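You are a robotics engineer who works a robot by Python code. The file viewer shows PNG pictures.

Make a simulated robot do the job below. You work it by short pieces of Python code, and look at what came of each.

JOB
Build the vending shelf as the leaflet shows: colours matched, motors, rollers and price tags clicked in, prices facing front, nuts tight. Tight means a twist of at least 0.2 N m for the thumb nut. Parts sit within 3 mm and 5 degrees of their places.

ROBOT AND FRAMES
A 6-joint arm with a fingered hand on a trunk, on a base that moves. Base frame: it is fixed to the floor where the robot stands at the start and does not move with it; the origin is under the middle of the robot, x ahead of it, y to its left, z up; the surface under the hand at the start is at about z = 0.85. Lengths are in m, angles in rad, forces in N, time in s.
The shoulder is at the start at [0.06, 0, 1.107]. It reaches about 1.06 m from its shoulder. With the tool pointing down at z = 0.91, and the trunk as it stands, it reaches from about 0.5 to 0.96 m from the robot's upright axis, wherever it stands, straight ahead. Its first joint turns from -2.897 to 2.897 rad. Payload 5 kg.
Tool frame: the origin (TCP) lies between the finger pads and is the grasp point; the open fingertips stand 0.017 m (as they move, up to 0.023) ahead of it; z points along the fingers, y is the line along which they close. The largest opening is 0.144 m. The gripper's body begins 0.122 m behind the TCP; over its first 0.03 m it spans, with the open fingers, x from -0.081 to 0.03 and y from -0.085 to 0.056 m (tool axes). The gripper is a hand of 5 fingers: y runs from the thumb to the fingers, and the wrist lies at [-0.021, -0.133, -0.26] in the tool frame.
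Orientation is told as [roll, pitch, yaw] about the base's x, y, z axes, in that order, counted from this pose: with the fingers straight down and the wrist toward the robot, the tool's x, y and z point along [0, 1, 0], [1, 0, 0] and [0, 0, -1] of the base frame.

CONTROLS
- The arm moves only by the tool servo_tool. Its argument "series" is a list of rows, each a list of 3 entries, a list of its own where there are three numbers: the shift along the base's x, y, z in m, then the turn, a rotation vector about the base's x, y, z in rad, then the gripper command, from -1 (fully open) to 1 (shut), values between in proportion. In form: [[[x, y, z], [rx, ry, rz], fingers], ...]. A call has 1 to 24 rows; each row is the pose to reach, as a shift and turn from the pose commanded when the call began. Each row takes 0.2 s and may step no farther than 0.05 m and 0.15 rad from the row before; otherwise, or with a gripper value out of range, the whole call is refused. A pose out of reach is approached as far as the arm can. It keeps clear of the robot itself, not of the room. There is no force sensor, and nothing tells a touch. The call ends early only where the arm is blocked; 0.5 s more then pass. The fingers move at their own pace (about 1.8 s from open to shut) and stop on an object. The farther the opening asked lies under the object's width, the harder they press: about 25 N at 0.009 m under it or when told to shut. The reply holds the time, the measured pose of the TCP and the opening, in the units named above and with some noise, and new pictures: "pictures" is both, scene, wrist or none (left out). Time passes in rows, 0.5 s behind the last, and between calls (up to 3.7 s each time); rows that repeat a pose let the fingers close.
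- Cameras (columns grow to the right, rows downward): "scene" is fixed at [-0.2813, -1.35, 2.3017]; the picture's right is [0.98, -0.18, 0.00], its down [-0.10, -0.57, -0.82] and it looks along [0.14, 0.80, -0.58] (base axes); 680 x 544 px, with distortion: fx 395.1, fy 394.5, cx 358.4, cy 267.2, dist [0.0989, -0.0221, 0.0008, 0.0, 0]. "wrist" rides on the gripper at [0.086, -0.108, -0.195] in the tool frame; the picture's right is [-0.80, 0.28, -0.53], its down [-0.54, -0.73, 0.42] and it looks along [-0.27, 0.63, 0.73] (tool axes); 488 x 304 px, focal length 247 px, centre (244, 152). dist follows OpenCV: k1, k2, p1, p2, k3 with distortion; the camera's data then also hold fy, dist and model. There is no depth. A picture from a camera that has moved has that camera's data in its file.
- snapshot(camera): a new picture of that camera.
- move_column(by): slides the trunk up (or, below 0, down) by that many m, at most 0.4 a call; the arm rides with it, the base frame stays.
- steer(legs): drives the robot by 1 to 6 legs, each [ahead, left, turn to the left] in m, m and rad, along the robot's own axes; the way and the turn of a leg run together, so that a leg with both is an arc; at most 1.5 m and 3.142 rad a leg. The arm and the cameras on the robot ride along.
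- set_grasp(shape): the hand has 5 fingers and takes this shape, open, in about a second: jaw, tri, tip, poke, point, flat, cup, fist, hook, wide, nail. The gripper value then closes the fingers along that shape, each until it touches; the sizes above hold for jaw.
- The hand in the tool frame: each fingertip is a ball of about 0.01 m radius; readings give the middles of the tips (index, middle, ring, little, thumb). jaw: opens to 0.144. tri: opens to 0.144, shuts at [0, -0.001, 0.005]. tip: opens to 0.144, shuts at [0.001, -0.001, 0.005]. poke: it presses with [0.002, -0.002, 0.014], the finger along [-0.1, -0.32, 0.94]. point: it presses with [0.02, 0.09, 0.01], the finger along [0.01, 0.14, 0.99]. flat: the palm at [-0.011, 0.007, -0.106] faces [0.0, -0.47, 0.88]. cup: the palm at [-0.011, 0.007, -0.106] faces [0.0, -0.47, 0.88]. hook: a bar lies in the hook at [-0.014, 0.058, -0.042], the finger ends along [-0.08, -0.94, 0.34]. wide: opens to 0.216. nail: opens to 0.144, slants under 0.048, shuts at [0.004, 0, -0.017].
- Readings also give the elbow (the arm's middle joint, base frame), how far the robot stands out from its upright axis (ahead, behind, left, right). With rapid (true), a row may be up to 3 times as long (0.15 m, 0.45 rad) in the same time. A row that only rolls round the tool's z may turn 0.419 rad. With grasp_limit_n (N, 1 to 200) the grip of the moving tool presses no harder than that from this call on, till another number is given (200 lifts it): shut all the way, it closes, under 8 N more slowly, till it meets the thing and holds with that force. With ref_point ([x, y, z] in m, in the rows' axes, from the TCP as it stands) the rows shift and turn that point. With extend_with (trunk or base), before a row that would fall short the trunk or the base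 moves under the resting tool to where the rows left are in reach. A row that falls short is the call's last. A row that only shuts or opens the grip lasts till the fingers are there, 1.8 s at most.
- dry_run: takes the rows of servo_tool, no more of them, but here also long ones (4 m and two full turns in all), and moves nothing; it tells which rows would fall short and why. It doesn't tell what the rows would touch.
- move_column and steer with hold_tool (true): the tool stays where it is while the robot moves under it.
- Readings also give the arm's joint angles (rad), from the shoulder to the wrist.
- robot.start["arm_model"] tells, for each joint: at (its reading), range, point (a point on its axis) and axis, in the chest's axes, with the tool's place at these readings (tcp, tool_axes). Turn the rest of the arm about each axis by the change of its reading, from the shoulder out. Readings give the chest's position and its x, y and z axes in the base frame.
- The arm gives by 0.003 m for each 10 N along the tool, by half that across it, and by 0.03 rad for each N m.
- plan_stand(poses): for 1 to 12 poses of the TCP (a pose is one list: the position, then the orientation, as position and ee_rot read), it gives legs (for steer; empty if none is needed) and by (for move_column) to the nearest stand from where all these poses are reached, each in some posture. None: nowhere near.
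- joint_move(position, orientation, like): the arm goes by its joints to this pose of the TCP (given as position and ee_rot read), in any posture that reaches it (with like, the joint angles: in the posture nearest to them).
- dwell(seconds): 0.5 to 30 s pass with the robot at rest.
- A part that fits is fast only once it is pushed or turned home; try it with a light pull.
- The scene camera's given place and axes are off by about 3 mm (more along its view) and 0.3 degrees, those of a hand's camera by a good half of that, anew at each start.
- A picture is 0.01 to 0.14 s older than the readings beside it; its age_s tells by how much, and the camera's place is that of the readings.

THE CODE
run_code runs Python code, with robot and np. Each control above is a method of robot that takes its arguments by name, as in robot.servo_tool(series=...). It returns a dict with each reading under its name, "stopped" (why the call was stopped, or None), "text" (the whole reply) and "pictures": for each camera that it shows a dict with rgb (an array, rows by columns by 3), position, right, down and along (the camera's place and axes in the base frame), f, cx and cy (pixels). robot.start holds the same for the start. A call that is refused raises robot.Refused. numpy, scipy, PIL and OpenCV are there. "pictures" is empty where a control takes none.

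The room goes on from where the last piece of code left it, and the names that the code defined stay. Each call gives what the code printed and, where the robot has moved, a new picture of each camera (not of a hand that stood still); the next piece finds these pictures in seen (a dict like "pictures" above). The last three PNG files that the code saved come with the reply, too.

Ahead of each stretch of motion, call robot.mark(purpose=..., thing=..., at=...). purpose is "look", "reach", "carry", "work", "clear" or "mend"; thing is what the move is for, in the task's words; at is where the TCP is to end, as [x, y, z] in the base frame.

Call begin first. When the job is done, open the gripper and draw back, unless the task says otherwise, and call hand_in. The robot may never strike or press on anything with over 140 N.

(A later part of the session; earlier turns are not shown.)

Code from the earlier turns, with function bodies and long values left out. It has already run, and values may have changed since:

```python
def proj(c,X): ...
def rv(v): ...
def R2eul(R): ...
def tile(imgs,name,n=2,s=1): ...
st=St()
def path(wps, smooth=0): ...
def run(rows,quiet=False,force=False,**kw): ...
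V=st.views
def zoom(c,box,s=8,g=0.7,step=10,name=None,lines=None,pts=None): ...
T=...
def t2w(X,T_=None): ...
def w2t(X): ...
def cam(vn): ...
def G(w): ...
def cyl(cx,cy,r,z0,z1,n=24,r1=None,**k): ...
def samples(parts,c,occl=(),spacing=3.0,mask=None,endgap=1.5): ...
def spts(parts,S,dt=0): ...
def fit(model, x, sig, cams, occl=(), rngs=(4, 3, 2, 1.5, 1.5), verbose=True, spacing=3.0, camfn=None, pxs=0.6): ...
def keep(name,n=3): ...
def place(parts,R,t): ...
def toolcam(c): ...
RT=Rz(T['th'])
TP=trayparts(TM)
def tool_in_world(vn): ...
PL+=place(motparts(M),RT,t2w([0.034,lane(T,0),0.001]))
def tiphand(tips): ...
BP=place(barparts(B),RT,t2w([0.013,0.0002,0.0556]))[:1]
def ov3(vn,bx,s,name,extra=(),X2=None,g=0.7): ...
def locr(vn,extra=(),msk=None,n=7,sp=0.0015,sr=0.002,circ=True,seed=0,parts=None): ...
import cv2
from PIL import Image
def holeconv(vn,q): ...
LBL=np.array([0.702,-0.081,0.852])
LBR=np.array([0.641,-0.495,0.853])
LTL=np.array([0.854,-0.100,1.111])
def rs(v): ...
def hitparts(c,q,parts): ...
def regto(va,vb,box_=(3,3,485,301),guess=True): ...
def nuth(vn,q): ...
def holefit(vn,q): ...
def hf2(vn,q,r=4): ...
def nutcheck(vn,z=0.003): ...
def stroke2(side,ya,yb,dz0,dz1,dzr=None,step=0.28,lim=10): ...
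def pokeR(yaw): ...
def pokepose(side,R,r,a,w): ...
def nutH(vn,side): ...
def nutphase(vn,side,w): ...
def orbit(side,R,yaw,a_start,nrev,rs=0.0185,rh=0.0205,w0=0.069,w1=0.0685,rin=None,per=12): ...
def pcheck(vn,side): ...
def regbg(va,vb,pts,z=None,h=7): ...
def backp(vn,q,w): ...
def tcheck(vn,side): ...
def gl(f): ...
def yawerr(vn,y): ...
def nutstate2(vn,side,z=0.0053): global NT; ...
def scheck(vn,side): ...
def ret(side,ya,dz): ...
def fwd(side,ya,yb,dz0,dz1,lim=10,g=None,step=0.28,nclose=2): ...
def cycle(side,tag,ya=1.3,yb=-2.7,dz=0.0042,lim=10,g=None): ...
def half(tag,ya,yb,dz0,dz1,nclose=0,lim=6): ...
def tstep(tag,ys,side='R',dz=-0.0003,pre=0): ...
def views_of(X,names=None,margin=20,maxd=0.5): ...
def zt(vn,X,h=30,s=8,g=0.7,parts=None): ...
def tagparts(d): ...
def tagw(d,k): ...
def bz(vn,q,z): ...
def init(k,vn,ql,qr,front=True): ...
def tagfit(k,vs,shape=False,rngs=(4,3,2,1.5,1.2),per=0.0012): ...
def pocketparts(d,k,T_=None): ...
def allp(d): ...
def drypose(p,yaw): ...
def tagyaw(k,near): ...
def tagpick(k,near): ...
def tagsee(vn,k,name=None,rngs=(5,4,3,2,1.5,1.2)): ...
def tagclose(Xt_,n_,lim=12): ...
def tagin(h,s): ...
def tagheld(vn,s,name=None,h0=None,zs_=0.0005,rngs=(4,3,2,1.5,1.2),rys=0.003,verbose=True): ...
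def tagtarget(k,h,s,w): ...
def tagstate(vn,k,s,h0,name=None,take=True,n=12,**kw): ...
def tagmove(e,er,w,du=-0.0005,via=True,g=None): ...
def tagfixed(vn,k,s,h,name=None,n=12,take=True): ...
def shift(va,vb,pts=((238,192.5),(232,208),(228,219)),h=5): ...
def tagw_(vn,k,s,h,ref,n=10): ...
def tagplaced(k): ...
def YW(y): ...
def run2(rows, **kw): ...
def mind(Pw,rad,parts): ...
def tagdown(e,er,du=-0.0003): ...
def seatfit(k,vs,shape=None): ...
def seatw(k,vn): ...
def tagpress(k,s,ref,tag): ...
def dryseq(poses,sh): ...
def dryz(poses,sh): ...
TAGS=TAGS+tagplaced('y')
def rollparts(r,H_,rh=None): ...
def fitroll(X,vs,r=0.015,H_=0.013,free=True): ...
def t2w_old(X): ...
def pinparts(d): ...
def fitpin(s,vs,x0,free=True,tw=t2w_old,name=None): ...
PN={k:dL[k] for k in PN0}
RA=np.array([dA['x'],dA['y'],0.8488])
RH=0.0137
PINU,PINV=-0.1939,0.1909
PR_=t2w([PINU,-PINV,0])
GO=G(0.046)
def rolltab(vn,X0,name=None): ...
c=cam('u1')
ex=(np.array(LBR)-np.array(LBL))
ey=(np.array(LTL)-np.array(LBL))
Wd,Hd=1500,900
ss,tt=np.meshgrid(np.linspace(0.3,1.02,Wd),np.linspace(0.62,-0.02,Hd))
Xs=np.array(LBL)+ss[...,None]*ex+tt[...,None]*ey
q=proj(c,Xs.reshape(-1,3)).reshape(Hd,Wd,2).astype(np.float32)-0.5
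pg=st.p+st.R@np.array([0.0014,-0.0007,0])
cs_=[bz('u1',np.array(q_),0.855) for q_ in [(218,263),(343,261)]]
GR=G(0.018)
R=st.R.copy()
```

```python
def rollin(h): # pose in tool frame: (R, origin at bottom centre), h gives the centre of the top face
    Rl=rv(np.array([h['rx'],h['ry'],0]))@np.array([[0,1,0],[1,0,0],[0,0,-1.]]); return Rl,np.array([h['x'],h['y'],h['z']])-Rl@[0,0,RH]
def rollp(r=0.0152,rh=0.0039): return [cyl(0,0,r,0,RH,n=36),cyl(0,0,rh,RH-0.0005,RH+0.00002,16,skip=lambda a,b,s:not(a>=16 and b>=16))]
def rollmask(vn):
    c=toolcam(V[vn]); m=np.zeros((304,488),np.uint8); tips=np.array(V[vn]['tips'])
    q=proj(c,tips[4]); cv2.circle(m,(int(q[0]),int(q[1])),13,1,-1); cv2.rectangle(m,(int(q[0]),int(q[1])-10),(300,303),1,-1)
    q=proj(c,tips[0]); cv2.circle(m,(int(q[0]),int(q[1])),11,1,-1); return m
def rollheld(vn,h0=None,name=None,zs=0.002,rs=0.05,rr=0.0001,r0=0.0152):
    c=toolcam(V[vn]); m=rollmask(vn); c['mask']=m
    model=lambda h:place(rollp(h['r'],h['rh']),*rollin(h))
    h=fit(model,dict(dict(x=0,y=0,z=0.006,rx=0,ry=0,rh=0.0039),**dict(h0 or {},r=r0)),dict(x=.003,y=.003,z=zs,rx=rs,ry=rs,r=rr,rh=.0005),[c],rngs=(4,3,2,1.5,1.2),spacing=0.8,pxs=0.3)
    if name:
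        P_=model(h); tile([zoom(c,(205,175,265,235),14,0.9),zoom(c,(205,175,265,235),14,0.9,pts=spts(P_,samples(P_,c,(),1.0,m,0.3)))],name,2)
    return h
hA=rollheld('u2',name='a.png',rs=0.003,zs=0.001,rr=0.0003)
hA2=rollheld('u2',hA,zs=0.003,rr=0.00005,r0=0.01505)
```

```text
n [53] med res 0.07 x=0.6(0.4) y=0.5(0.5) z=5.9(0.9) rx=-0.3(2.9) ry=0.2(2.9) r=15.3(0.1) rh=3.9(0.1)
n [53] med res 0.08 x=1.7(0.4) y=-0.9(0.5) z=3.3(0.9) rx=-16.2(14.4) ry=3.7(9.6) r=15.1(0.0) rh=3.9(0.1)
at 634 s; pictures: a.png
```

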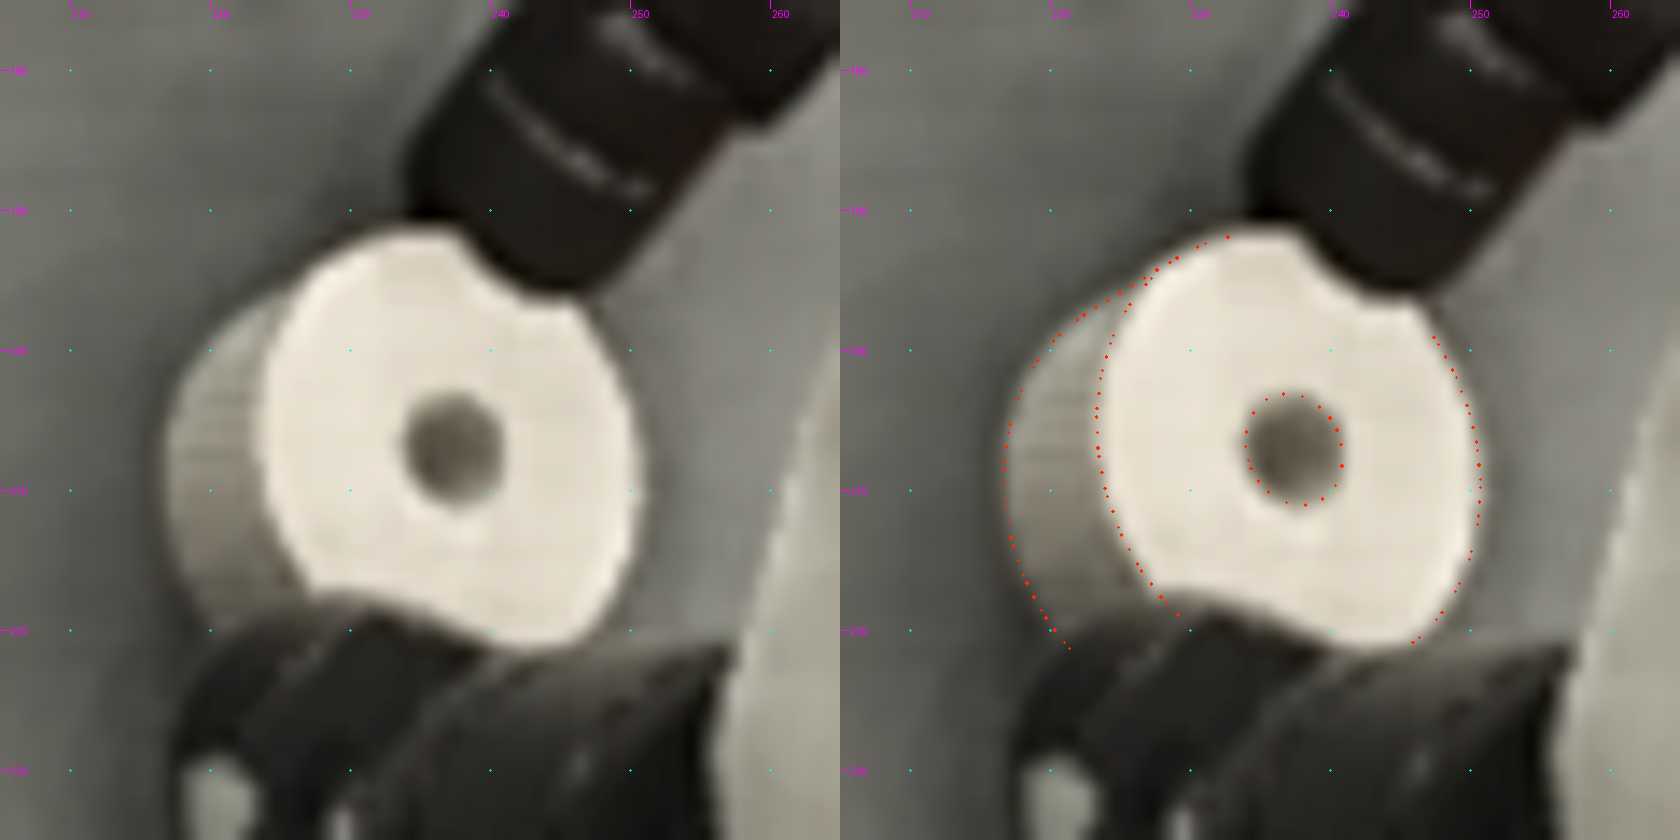

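```python
robot.mark(purpose='carry',thing='roller',at=[float(x) for x in PR_+[0,0,0.023]])
run([(pg+[0,0,dz],R,GR) for dz in (0.003,0.008,0.016)],grasp_limit_n=9); keep('u3'); print(st.r['fingertips'])
hA3=rollheld('u3',hA,name='a.png',zs=0.001,rr=0.00003,r0=hA['r'])
```

```text
t 634.7 pos [0.5938, -0.4162, 0.8849] err mm [-0.7 -1.9  1.3] rot err [ 0.001  0.    -0.   ] w 0.0273 stopped None
[[0.0008, 0.0221, 0.0049], [-0.0118, -0.0039, -0.0837], [-0.0348, -0.007, -0.0931], [-0.0534, -0.0071, -0.0997], [-0.0004, -0.0246, 0.0043]]
n [54] med res 0.07 x=0.5(0.3) y=0.5(0.3) z=5.9(0.6) rx=-9.9(14.2) ry=18.5(9.7) r=15.3(0.0) rh=3.9(0.1)
at 635 s; pictures: scene, wrist, a.png
```

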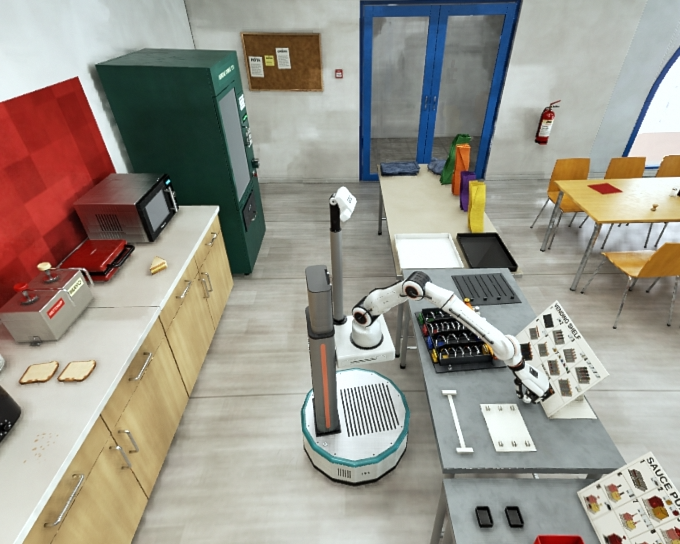

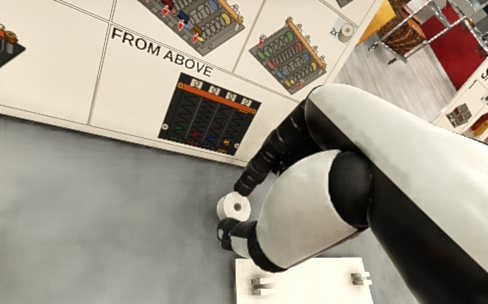

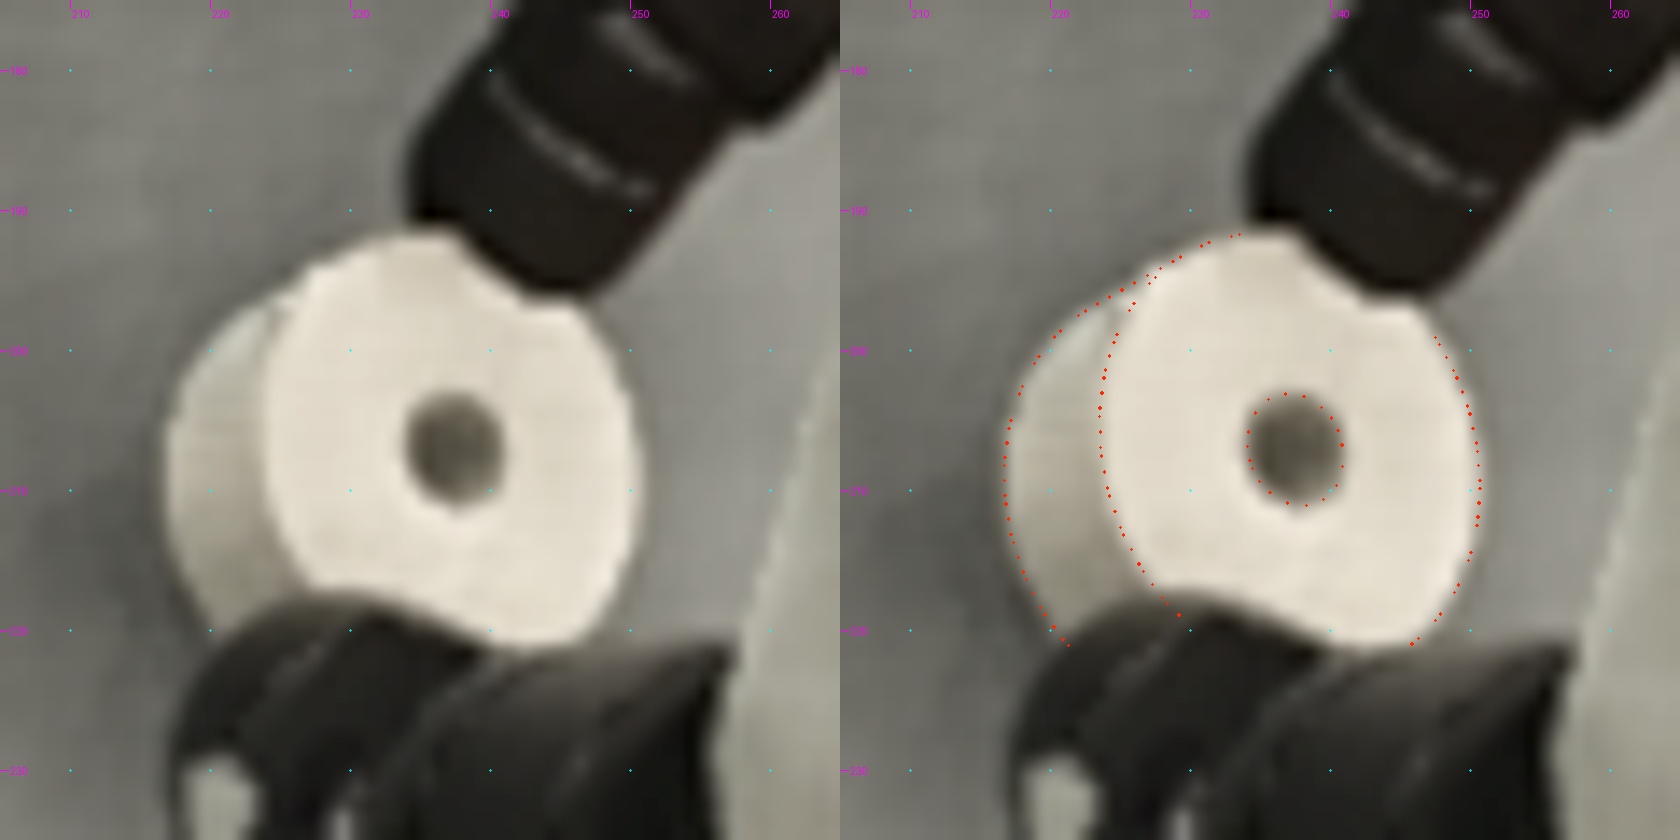

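```python
hR=dict(hA); RP=YW(T['th'])
def rolltcp(s,wb,h,R):  # TCP that puts the roller's bottom centre wb above the plate on the pin's axis
    Rl,tl=rollin(h); return t2w([PINU,s*PINV,wb])-R@tl
ph=rolltcp(-1,0.062,hR,RP); print(ph)
rows=path([(st.p+[-0.008,0.003,0.035],YW(-0.53),GR,0.018),(np.array([0.46,-0.325,0.952]),YW(-0.28),GR,0.04),(ph+[0.012,-0.015,0.008],YW(T['th']-0.02),GR,0.04),(ph,RP,GR,0.012)],smooth=2)
Hm=tiphand(V['u3']['tips'])
for r_ in rows:
    Pw=r_[0]+Hm[:,:3]@r_[1].T; print(np.round(r_[0],3),round(R2eul(r_[1])[2],2),round(mind(Pw,Hm[:,3],TP+PL+BP+TAGS)*1000),end=' | ')
run(rows,grasp_limit_n=9); keep('u4')
```

```text
[ 0.3403 -0.2054  0.9419]
[ 0.592 -0.413  0.895] -0.54 142 | [ 0.587 -0.411  0.907] -0.53 147 | [ 0.576 -0.404  0.917] -0.51 144 | [ 0.553 -0.388  0.927] -0.46 136 | [ 0.523 -0.368  0.935] -0.4 128 | [ 0.492 -0.346  0.943] -0.34 121 | [ 0.462 -0.323  0.949] -0.28 109 | [ 0.433 -0.299  0.951] -0.23 100 | [ 0.406 -0.273  0.951] -0.17 78 | [ 0.381 -0.248  0.95 ] -0.12 58 | [ 0.36  -0.227  0.949] -0.08 43 | [ 0.348 -0.214  0.946] -0.06 32 | [ 0.34  -0.205  0.942] -0.05 24 | t 638.3 pos [0.341, -0.2089, 0.9425] err mm [ 0.7 -3.5  0.6] rot err [ 0.     0.    -0.002] w 0.0272 stopped None
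at 638 s; pictures: scene, wrist
```

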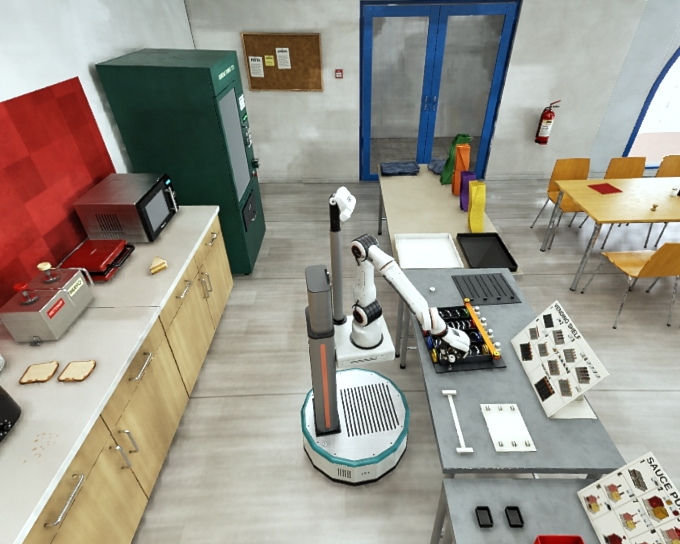

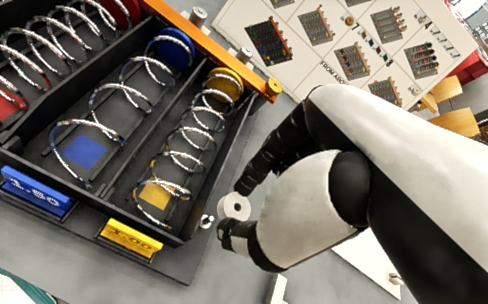

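```python
def pinw(s,du=0,dv=0): return place(pinparts(PN),RT,t2w([PINU+du,s*PINV+dv,0]))
def rollstate(vn,s,h0,name=None,take=True,n=12,refit=True,extra=(),bx=(180,170,270,260)):
    if take: keep(vn)
    h=rollheld(vn,h0,zs=0.0004,rr=0.00003,r0=hA['r'],rs=0.02) if refit else h0
    P_=place(rollp(),*rollin(h)); m=np.zeros((304,488),np.uint8); ct=toolcam(V[vn])
    cv2.fillConvexPoly(m,cv2.convexHull(np.round(proj(ct,P_[0].v)).astype(np.int32)),1); m=cv2.dilate(m,np.ones((5,5),np.uint8))
    locr(vn,extra=TAGS+list(extra),msk=m,n=n,circ=False); pw,Rw=tool_in_world(vn); Rl,tl=rollin(h); e=w2t(pw+Rw@tl)-[PINU,s*PINV,0]
    ax=RT.T@Rw@Rl@[0,0,1]
    print('roller bottom - pin foot (u,v,w)',(e*1000).round(1),'axis',(ax*1000).round(0),'true-cmd',(RT.T@(pw-st.p)*1000).round(1),'tips',(np.array(V[vn]['tips'])[[0,4]]*1000).round(1).tolist())
    if name: ov3(vn,bx,int(900/(bx[2]-bx[0])),name,extra=TAGS+pinw(s)+place(P_,Rw,pw)+list(extra),g=0.7)
    return h,e
h,e=rollstate('u4',-1,hR,'a.png',take=False)
ov3('u4',(0,0,300,304),3,'b.png',extra=TAGS)
```

```text
n [54] med res 0.07 x=0.4(0.2) y=0.6(0.2) z=5.9(0.4) rx=-2.3(11.8) ry=6.9(8.8) r=15.3(0.0) rh=3.8(0.1)
locate 1990 [1099, 1099, 1098, 1094, 969, 889, 887, 887, 885, 870, 865, 844] [-1.5 -1.1  0.3  2.   0.   0.5]
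roller bottom - pin foot (u,v,w) [-0.6 -2.3 60.7] axis [  -0.   -8. 1000.] true-cmd [-0.6 -2.2 -1.3] tips [[0.8, 22.1, 4.9], [-0.4, -24.6, 4.3]]
at 638 s; pictures: a.png, b.png
```

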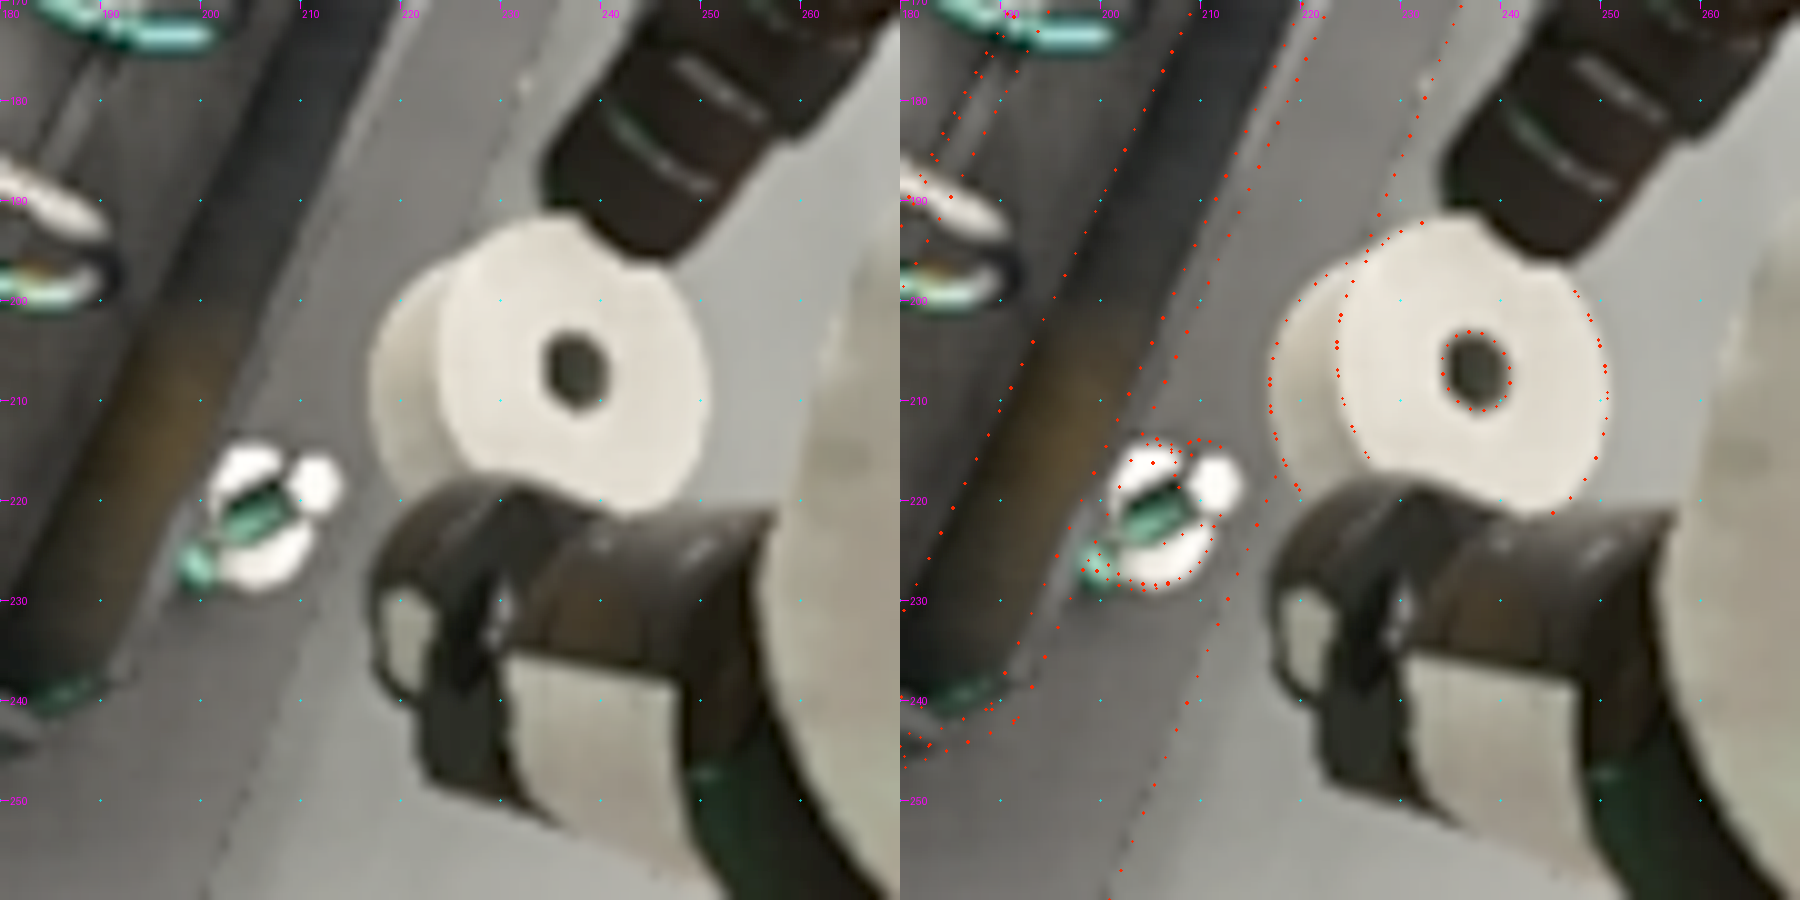

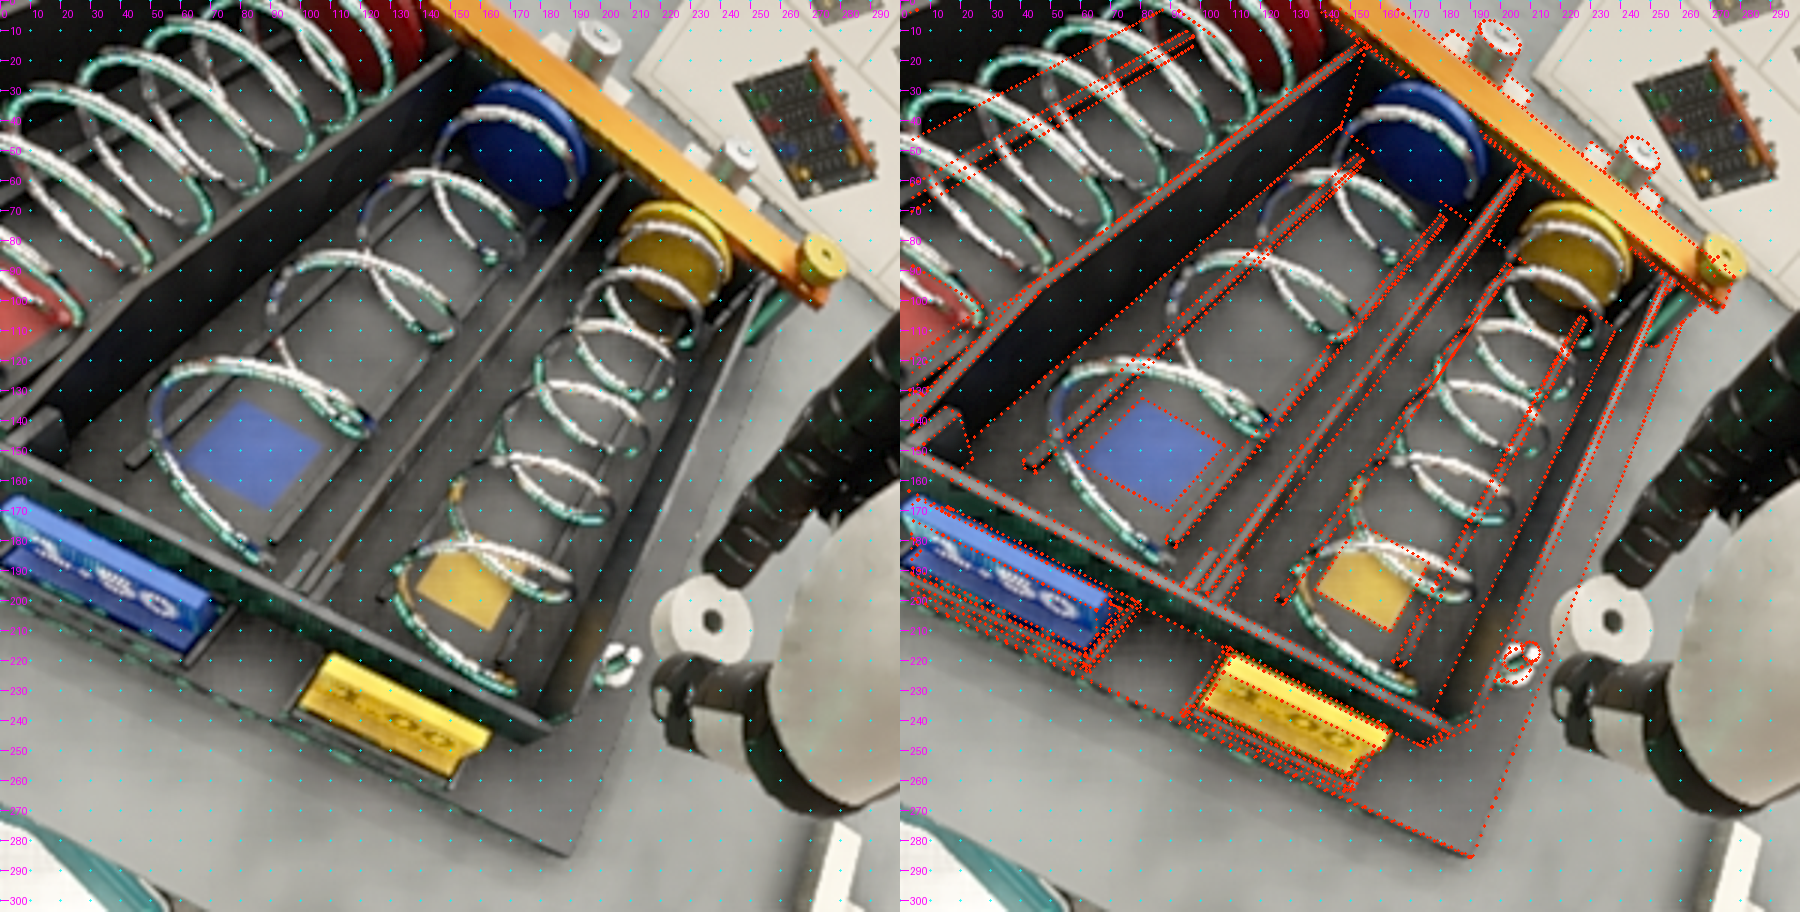

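```python
def pinfit(vn,s,name=None):
    c=cam(vn); c['mask']=rollmask(vn)
    def model(d):
        e_=d['e']; P=dict(PN); P.update(rc=PN['rc']+e_); return place(pinparts(P),RT,t2w([PINU+d['u'],s*PINV+d['v'],0]))
    occ=[p_ for p_ in TP if np.ptp(w2t(p_.v)[:,0])>0.2 and np.ptp(w2t(p_.v)[:,2])>0.04]
    d=fit(model,dict(u=0,v=0,e=0),dict(u=.002,v=.002,e=.0003),[c],occl=occ,rngs=(2.5,2,1.5,1.2),spacing=0.7); P_=model(d)
    q=proj(c,t2w([PINU,s*PINV,0.01])); bx=(int(q[0])-15,int(q[1])-15,int(q[0])+15,int(q[1])+15)
    if name: tile([zoom(c,bx,26,1.2),zoom(c,bx,26,1.2,pts=spts(P_,samples(P_,c,occ,0.7,None,0.3)))],name,2)
    return d
dp=pinfit('u4',-1,'a.png')
```

```text
n [39] med res 0.23 u=-0.2(0.2) v=-0.1(0.2) e=-0.1(0.1)
at 638 s; pictures: a.png
```

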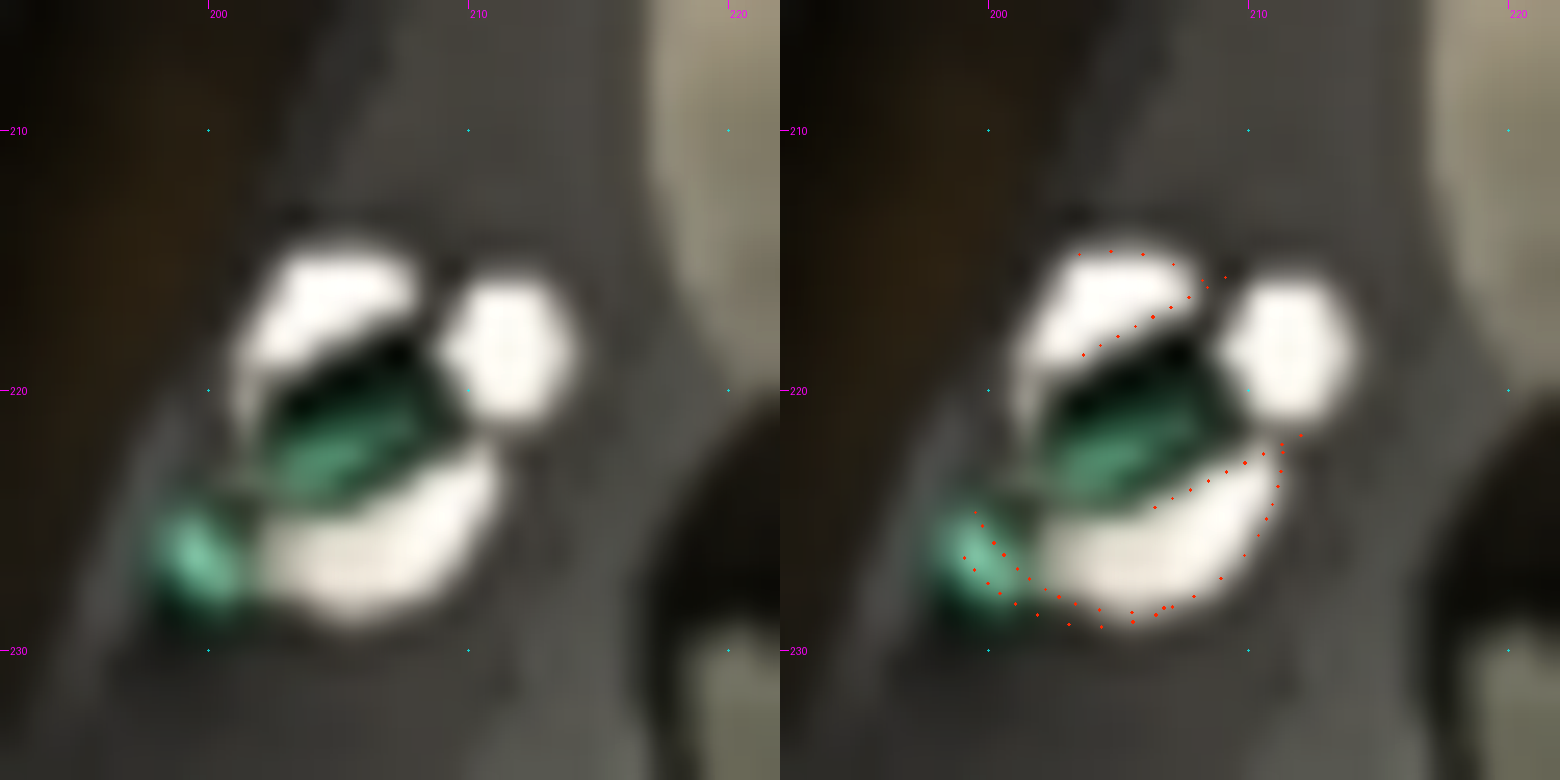

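```python
print(proj(cam('u4'),t2w([PINU,-PINV,0.0215])))
hR=dict(h); pin_off=np.array([-0.0003,-0.0001,0])
p0_=st.p-RT@(e-pin_off)  # TCP for the roller's bottom on the plate
R=st.R.copy()
run([(p0_+[0,0,w],R,GR) for w in (0.05,0.039,0.030,0.0255)],grasp_limit_n=9)
h,e=rollstate('u5',-1,hR,'a.png')
```

```text
[211.8881 217.8617]
t 639.4 pos [0.3409, -0.2057, 0.9068] err mm [ 0.3 -2.5  0.1] rot err [ 0.     0.    -0.002] w 0.0272 stopped None
n [47] med res 0.11 x=0.3(0.2) y=0.6(0.2) z=6.0(0.4) rx=-13.0(13.6) ry=-1.7(11.3) r=15.3(0.0) rh=3.7(0.1)
locate 1845 [1071, 1071, 1070, 849, 848, 848, 847, 846, 845, 842, 839, 835] [-1.2 -0.3 -0.8  0.1 -0.1  0.1]
roller bottom - pin foot (u,v,w) [-0.2  0.4 25.7] axis [ -10.   -0. 1000.] true-cmd [-0.8 -1.5 -1. ] tips [[0.8, 22.1, 4.9], [-0.4, -24.6, 4.3]]
at 639 s; pictures: scene, wrist, a.png
```

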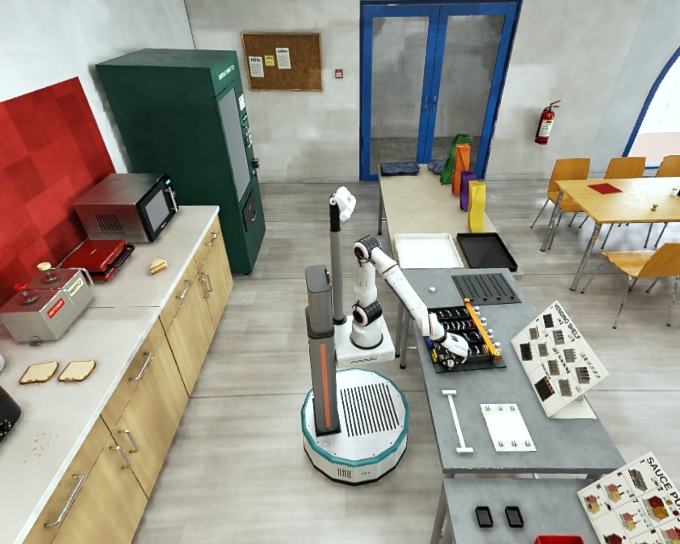

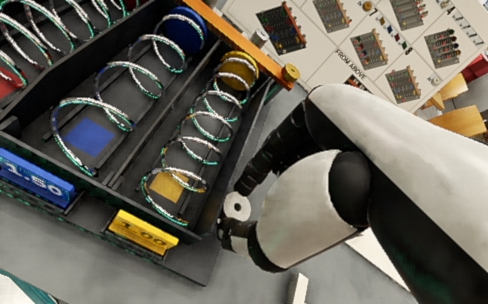

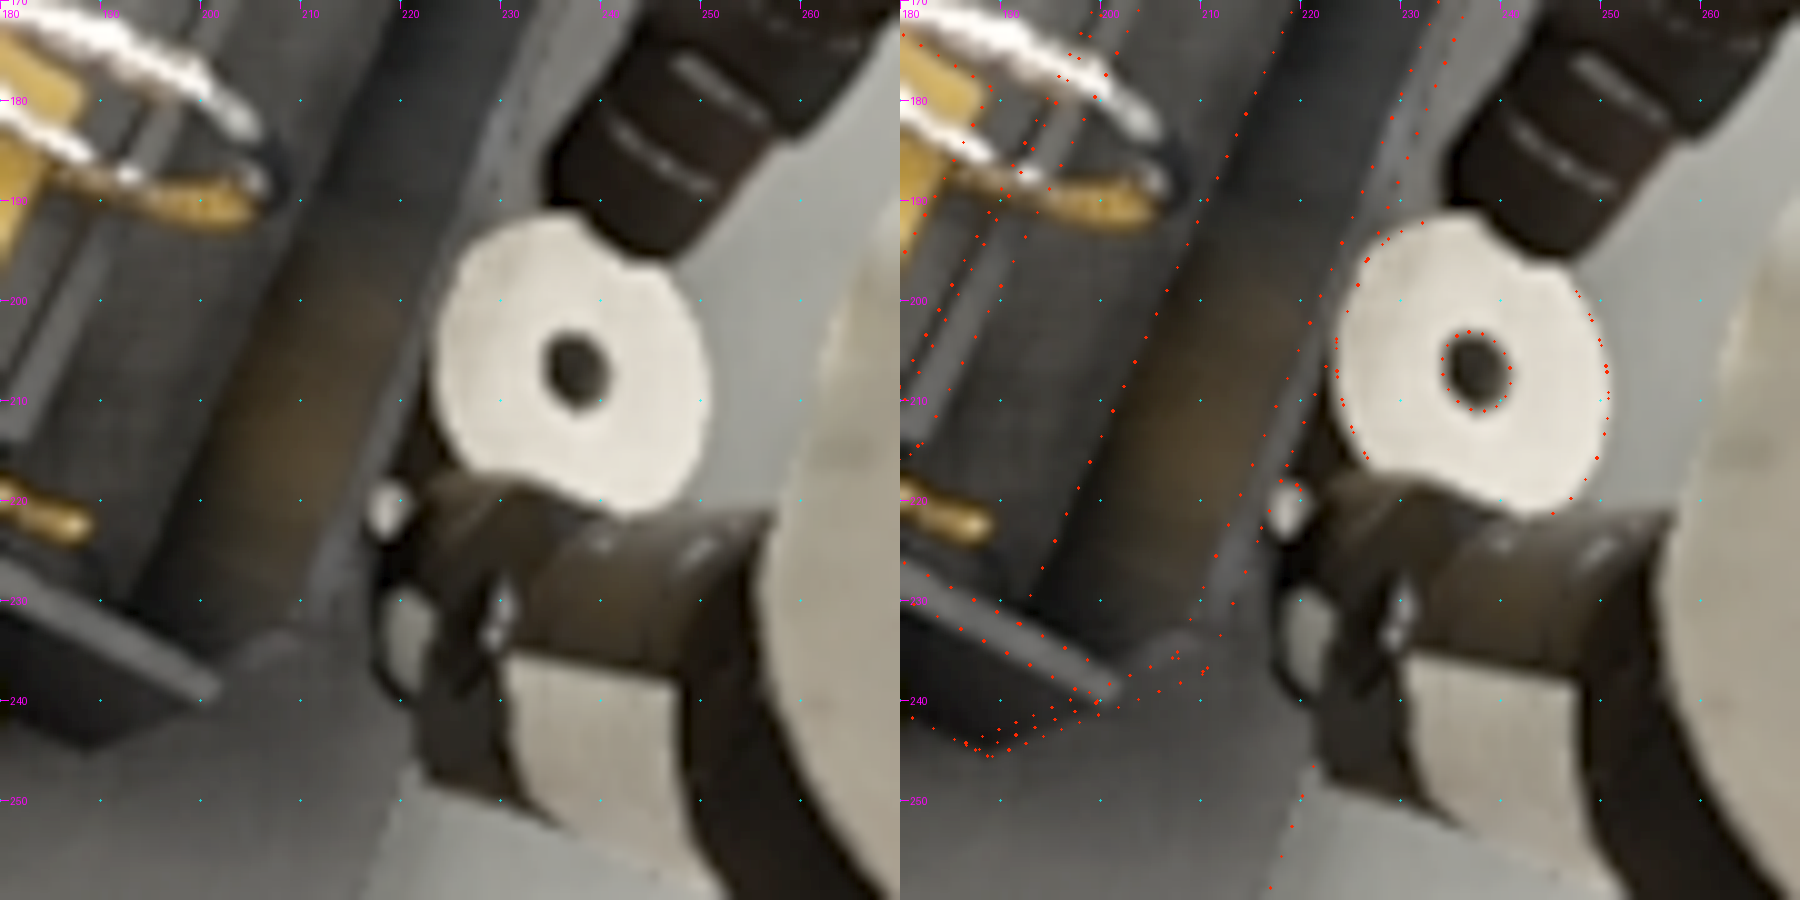

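```python
p0_=st.p-RT@(np.array([-0.0002,0.0003,0.0257])-pin_off)
run([(p0_+[0,0,w],R,GR) for w in (0.0215,0.0175,0.013,0.0085,0.0065)],grasp_limit_n=9)
h,e=rollstate('u6',-1,hR,'a.png')
```

```text
t 640.7 pos [0.3397, -0.2056, 0.8891] err mm [-0.8 -2.   1.6] rot err [-0.    -0.001 -0.002] w 0.0273 stopped None
n [29] med res 0.26 x=-1.1(0.2) y=1.3(0.2) z=5.9(0.4) rx=-14.0(15.7) ry=19.4(15.0) r=15.3(0.0) rh=3.5(0.1)
locate 1759 [948, 947, 947, 946, 895, 763, 761, 760, 760, 758, 755, 752] [-1.3 -0.5  0.3  1.   0.1  0.1]
roller bottom - pin foot (u,v,w) [-0.3 -0.8  6.9] axis [ -13.  -20. 1000.] true-cmd [-1.5 -1.1 -0.7] tips [[0.0, 22.9, 5.2], [-0.3, -23.2, 4.8]]
at 641 s; pictures: scene, wrist, a.png
```

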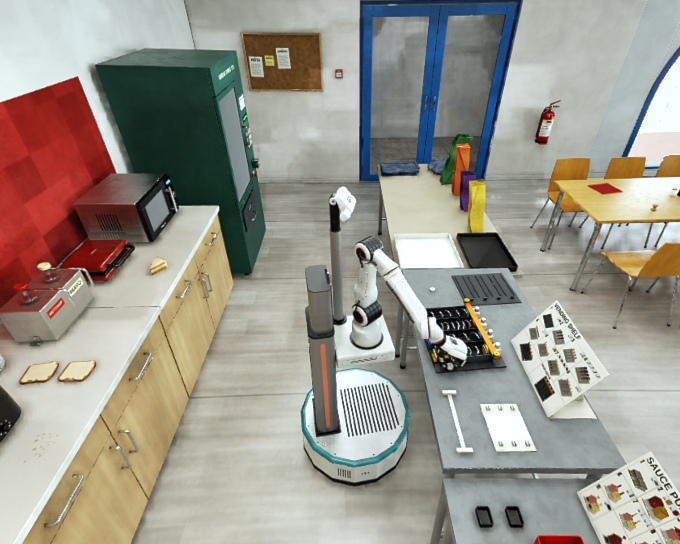

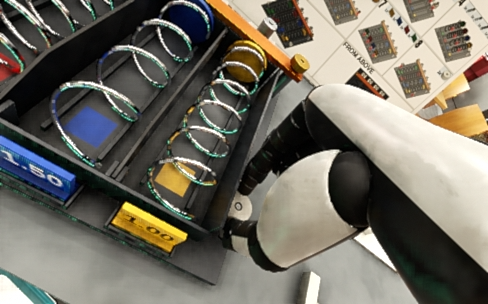

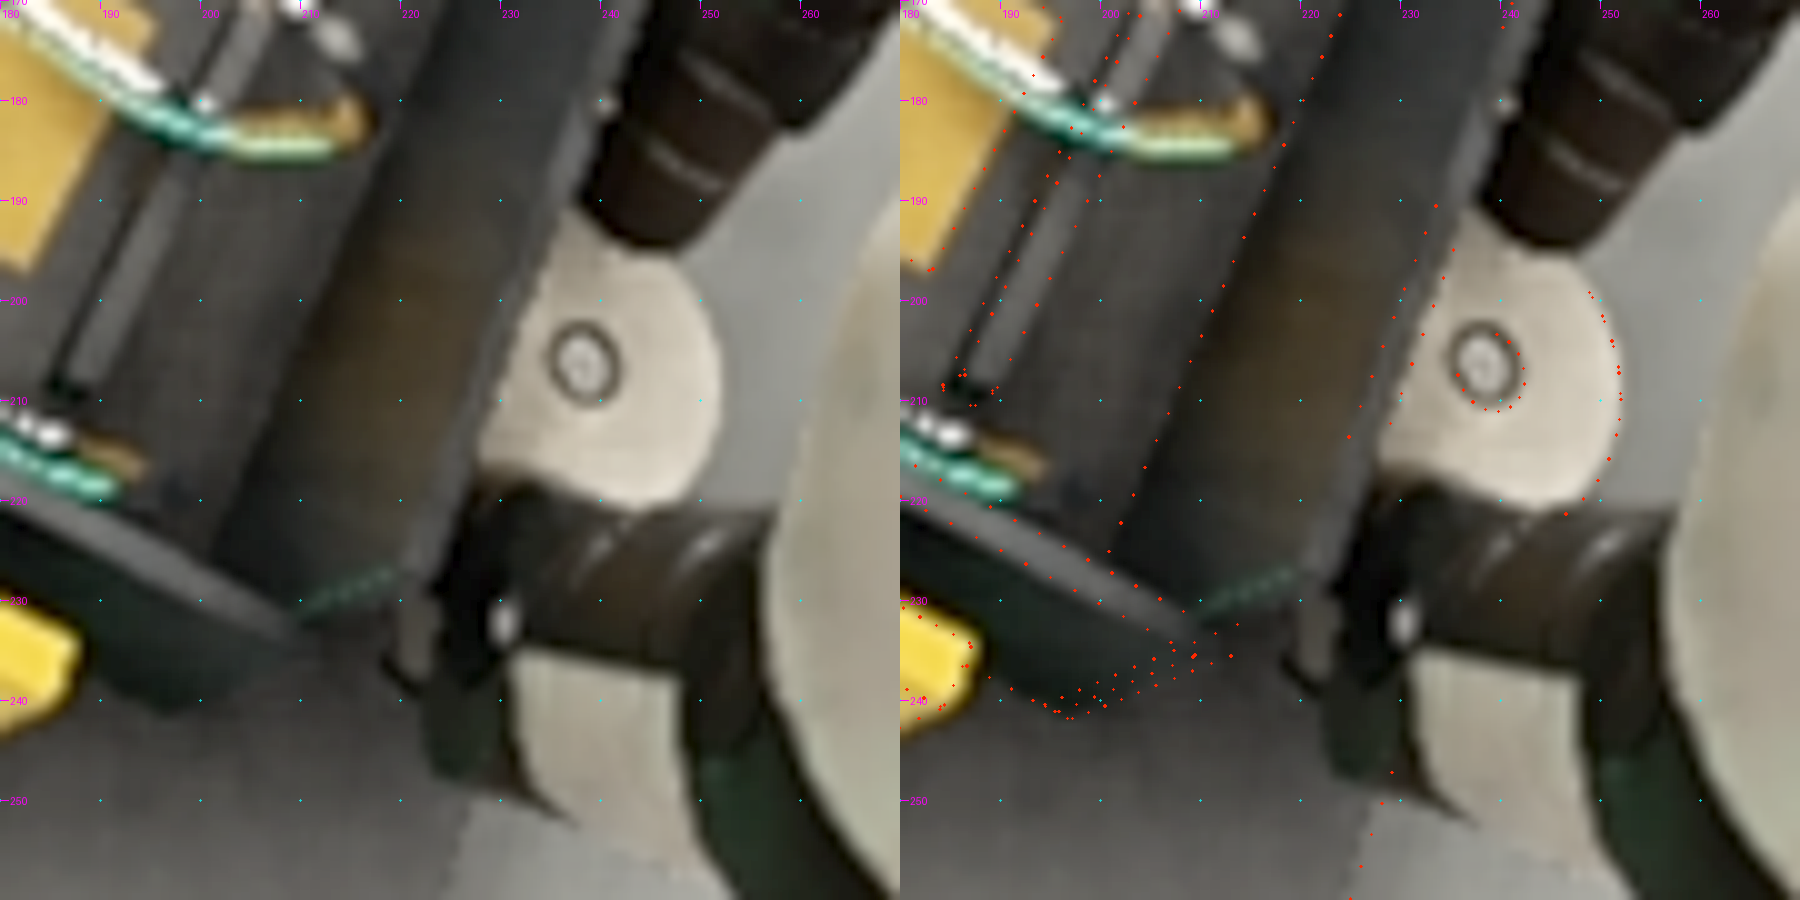

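```python
WALLS=[p_ for p_ in TP if np.ptp(w2t(p_.v)[:,0])>0.2 and np.ptp(w2t(p_.v)[:,2])>0.04]
def rollw(vn,s,w0=0.004,take=True,n=10,extra=(),mk=None,bx=(220,185,260,225)):
    if take: keep(vn)
    m=np.zeros((304,488),np.uint8); cv2.circle(m,(237,207),19,1,-1)
    locr(vn,extra=TAGS+list(extra),msk=m,n=n,circ=False); pw,Rw=tool_in_world(vn)
    c=cam(vn); c['mask']=rollmask(vn) if mk is None else mk
    model=lambda d:place(rollp(d['r'])[:1],RT,t2w([PINU+d['u'],s*PINV+d['v'],d['w']]))
    d=fit(model,dict(u=pin_off[0],v=pin_off[1],w=w0,r=0.0152),dict(u=.0002,v=.0002,w=.004,r=.00005),[c],occl=WALLS,rngs=(3,2,1.5,1.2),spacing=0.8,pxs=0.3); P_=model(d)
    print('TCP-pin',((w2t(pw)-[PINU,s*PINV,0])*1000).round(1),'true-cmd',(RT.T@(pw-st.p)*1000).round(1),'tips',(np.array(V[vn]['tips'])[[0,4]]*1000).round(1).tolist())
    return zoom(c,bx,14,0.9,pts=spts(P_,samples(P_,c,WALLS,1.5,c['mask'],0.3)))
i0=rollw('u6',-1,0.007,take=False)
p0_=p0_+RT@np.array([0.0007,-0.0007,0]); ps=p0_+[0,0,0.003]
robot.mark(purpose='work',thing='roller',at=[float(x) for x in ps])
run([(ps+[0,0,0.0035],R,GR)]+[(ps+[0,0,dz],R,GR) for dz in (0,-0.0035,-0.007,-0.0105,-0.0105)],grasp_limit_n=25); i1=rollw('u7',-1)
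tile([i0,i1],'a.png',2)
```

```text
locate 1759 [948, 947, 946, 895, 763, 760, 760, 758, 755, 752] [-1.3 -0.5  0.3  1.   0.1  0.1]
n [10] med res 0.07 u=-0.3(0.2) v=-0.1(0.2) w=7.9(0.3) r=15.2(0.0)
TCP-pin [-1.8  0.  26.5] true-cmd [-1.5 -1.1 -0.7] tips [[0.0, 22.9, 5.2], [-0.3, -23.2, 4.8]]
t 642.1 pos [0.3418, -0.2053, 0.8823] err mm [ 0.6 -1.   8.8] rot err [-0.001 -0.005 -0.003] w 0.0254 stopped None
locate 1683 [903, 901, 897, 723, 716, 707, 706, 694, 670, 632] [-1.  -0.4 -0.8  1.4  2.1 -0.3]
n [7] med res 0.08 u=-0.3(0.2) v=-0.1(0.2) w=3.2(0.4) r=15.2(0.0)
TCP-pin [-1.1 -0.2 20.5] true-cmd [-1.5 -0.7  7.3] tips [[-0.4, 21.8, 5.1], [-0.9, -22.8, 2.8]]
at 642 s; pictures: scene, wrist, a.png
```

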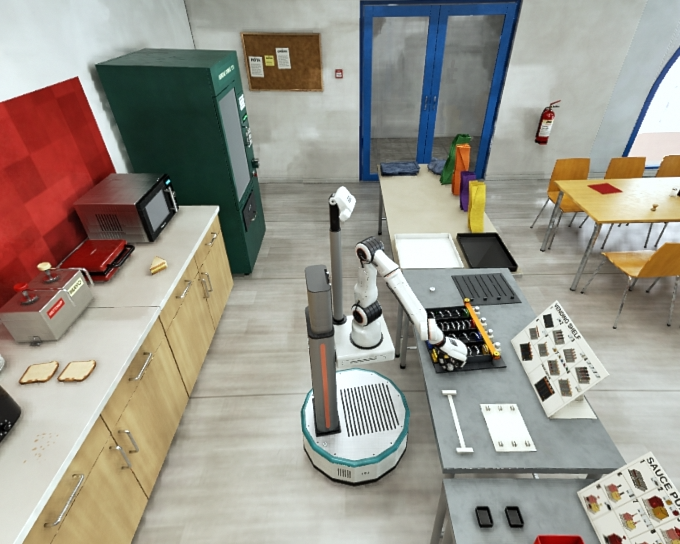

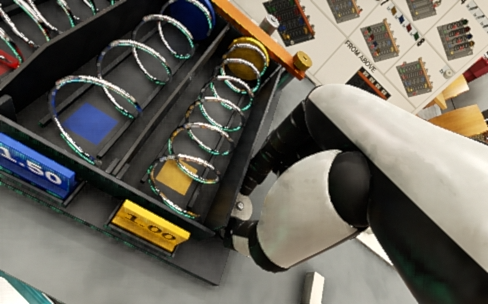

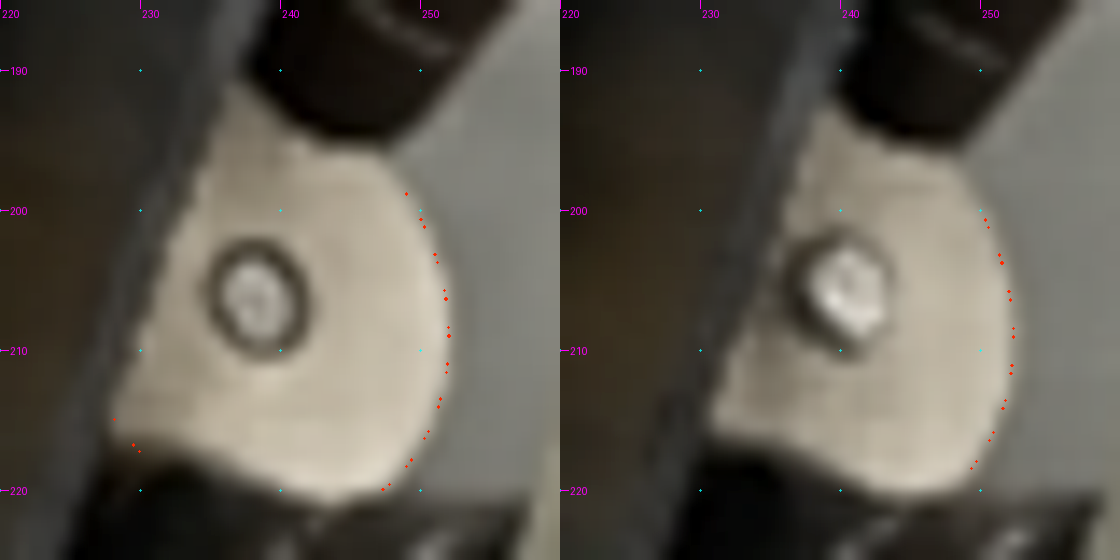

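```python
run([(ps+[0,0,-0.0065],R,GR),(ps+[0,0,-0.003],R,GR)],grasp_limit_n=25,quiet=True)
run([(ps+[0,0,-0.0025],R,GR)]*4+[(ps+[0,0,dz],R,GR) for dz in (-0.0005,0.0015,0.0035)],grasp_limit_n=2.5); i2=rollw('u8',-1)
tile([i0,i1,i2],'a.png',3)
```

```text
t 644.8 pos [0.3425, -0.2077, 0.8894] err mm [ 1.3 -3.4  1.9] rot err [-0.002  0.    -0.004] w 0.0269 stopped None
locate 1798 [1006, 1006, 811, 810, 808, 807, 801, 800, 798, 777] [-1.2 -0.7 -1.3  2.4 -0.3 -0.2]
n [8] med res 0.05 u=-0.3(0.2) v=-0.1(0.2) w=3.4(0.4) r=15.2(0.0)
TCP-pin [-0.9 -1.  27.2] true-cmd [-1.3 -1.5  0.1] tips [[0.2, 22.8, 5.8], [0.8, -23.2, 4.6]]
at 645 s; pictures: scene, wrist, a.png
```

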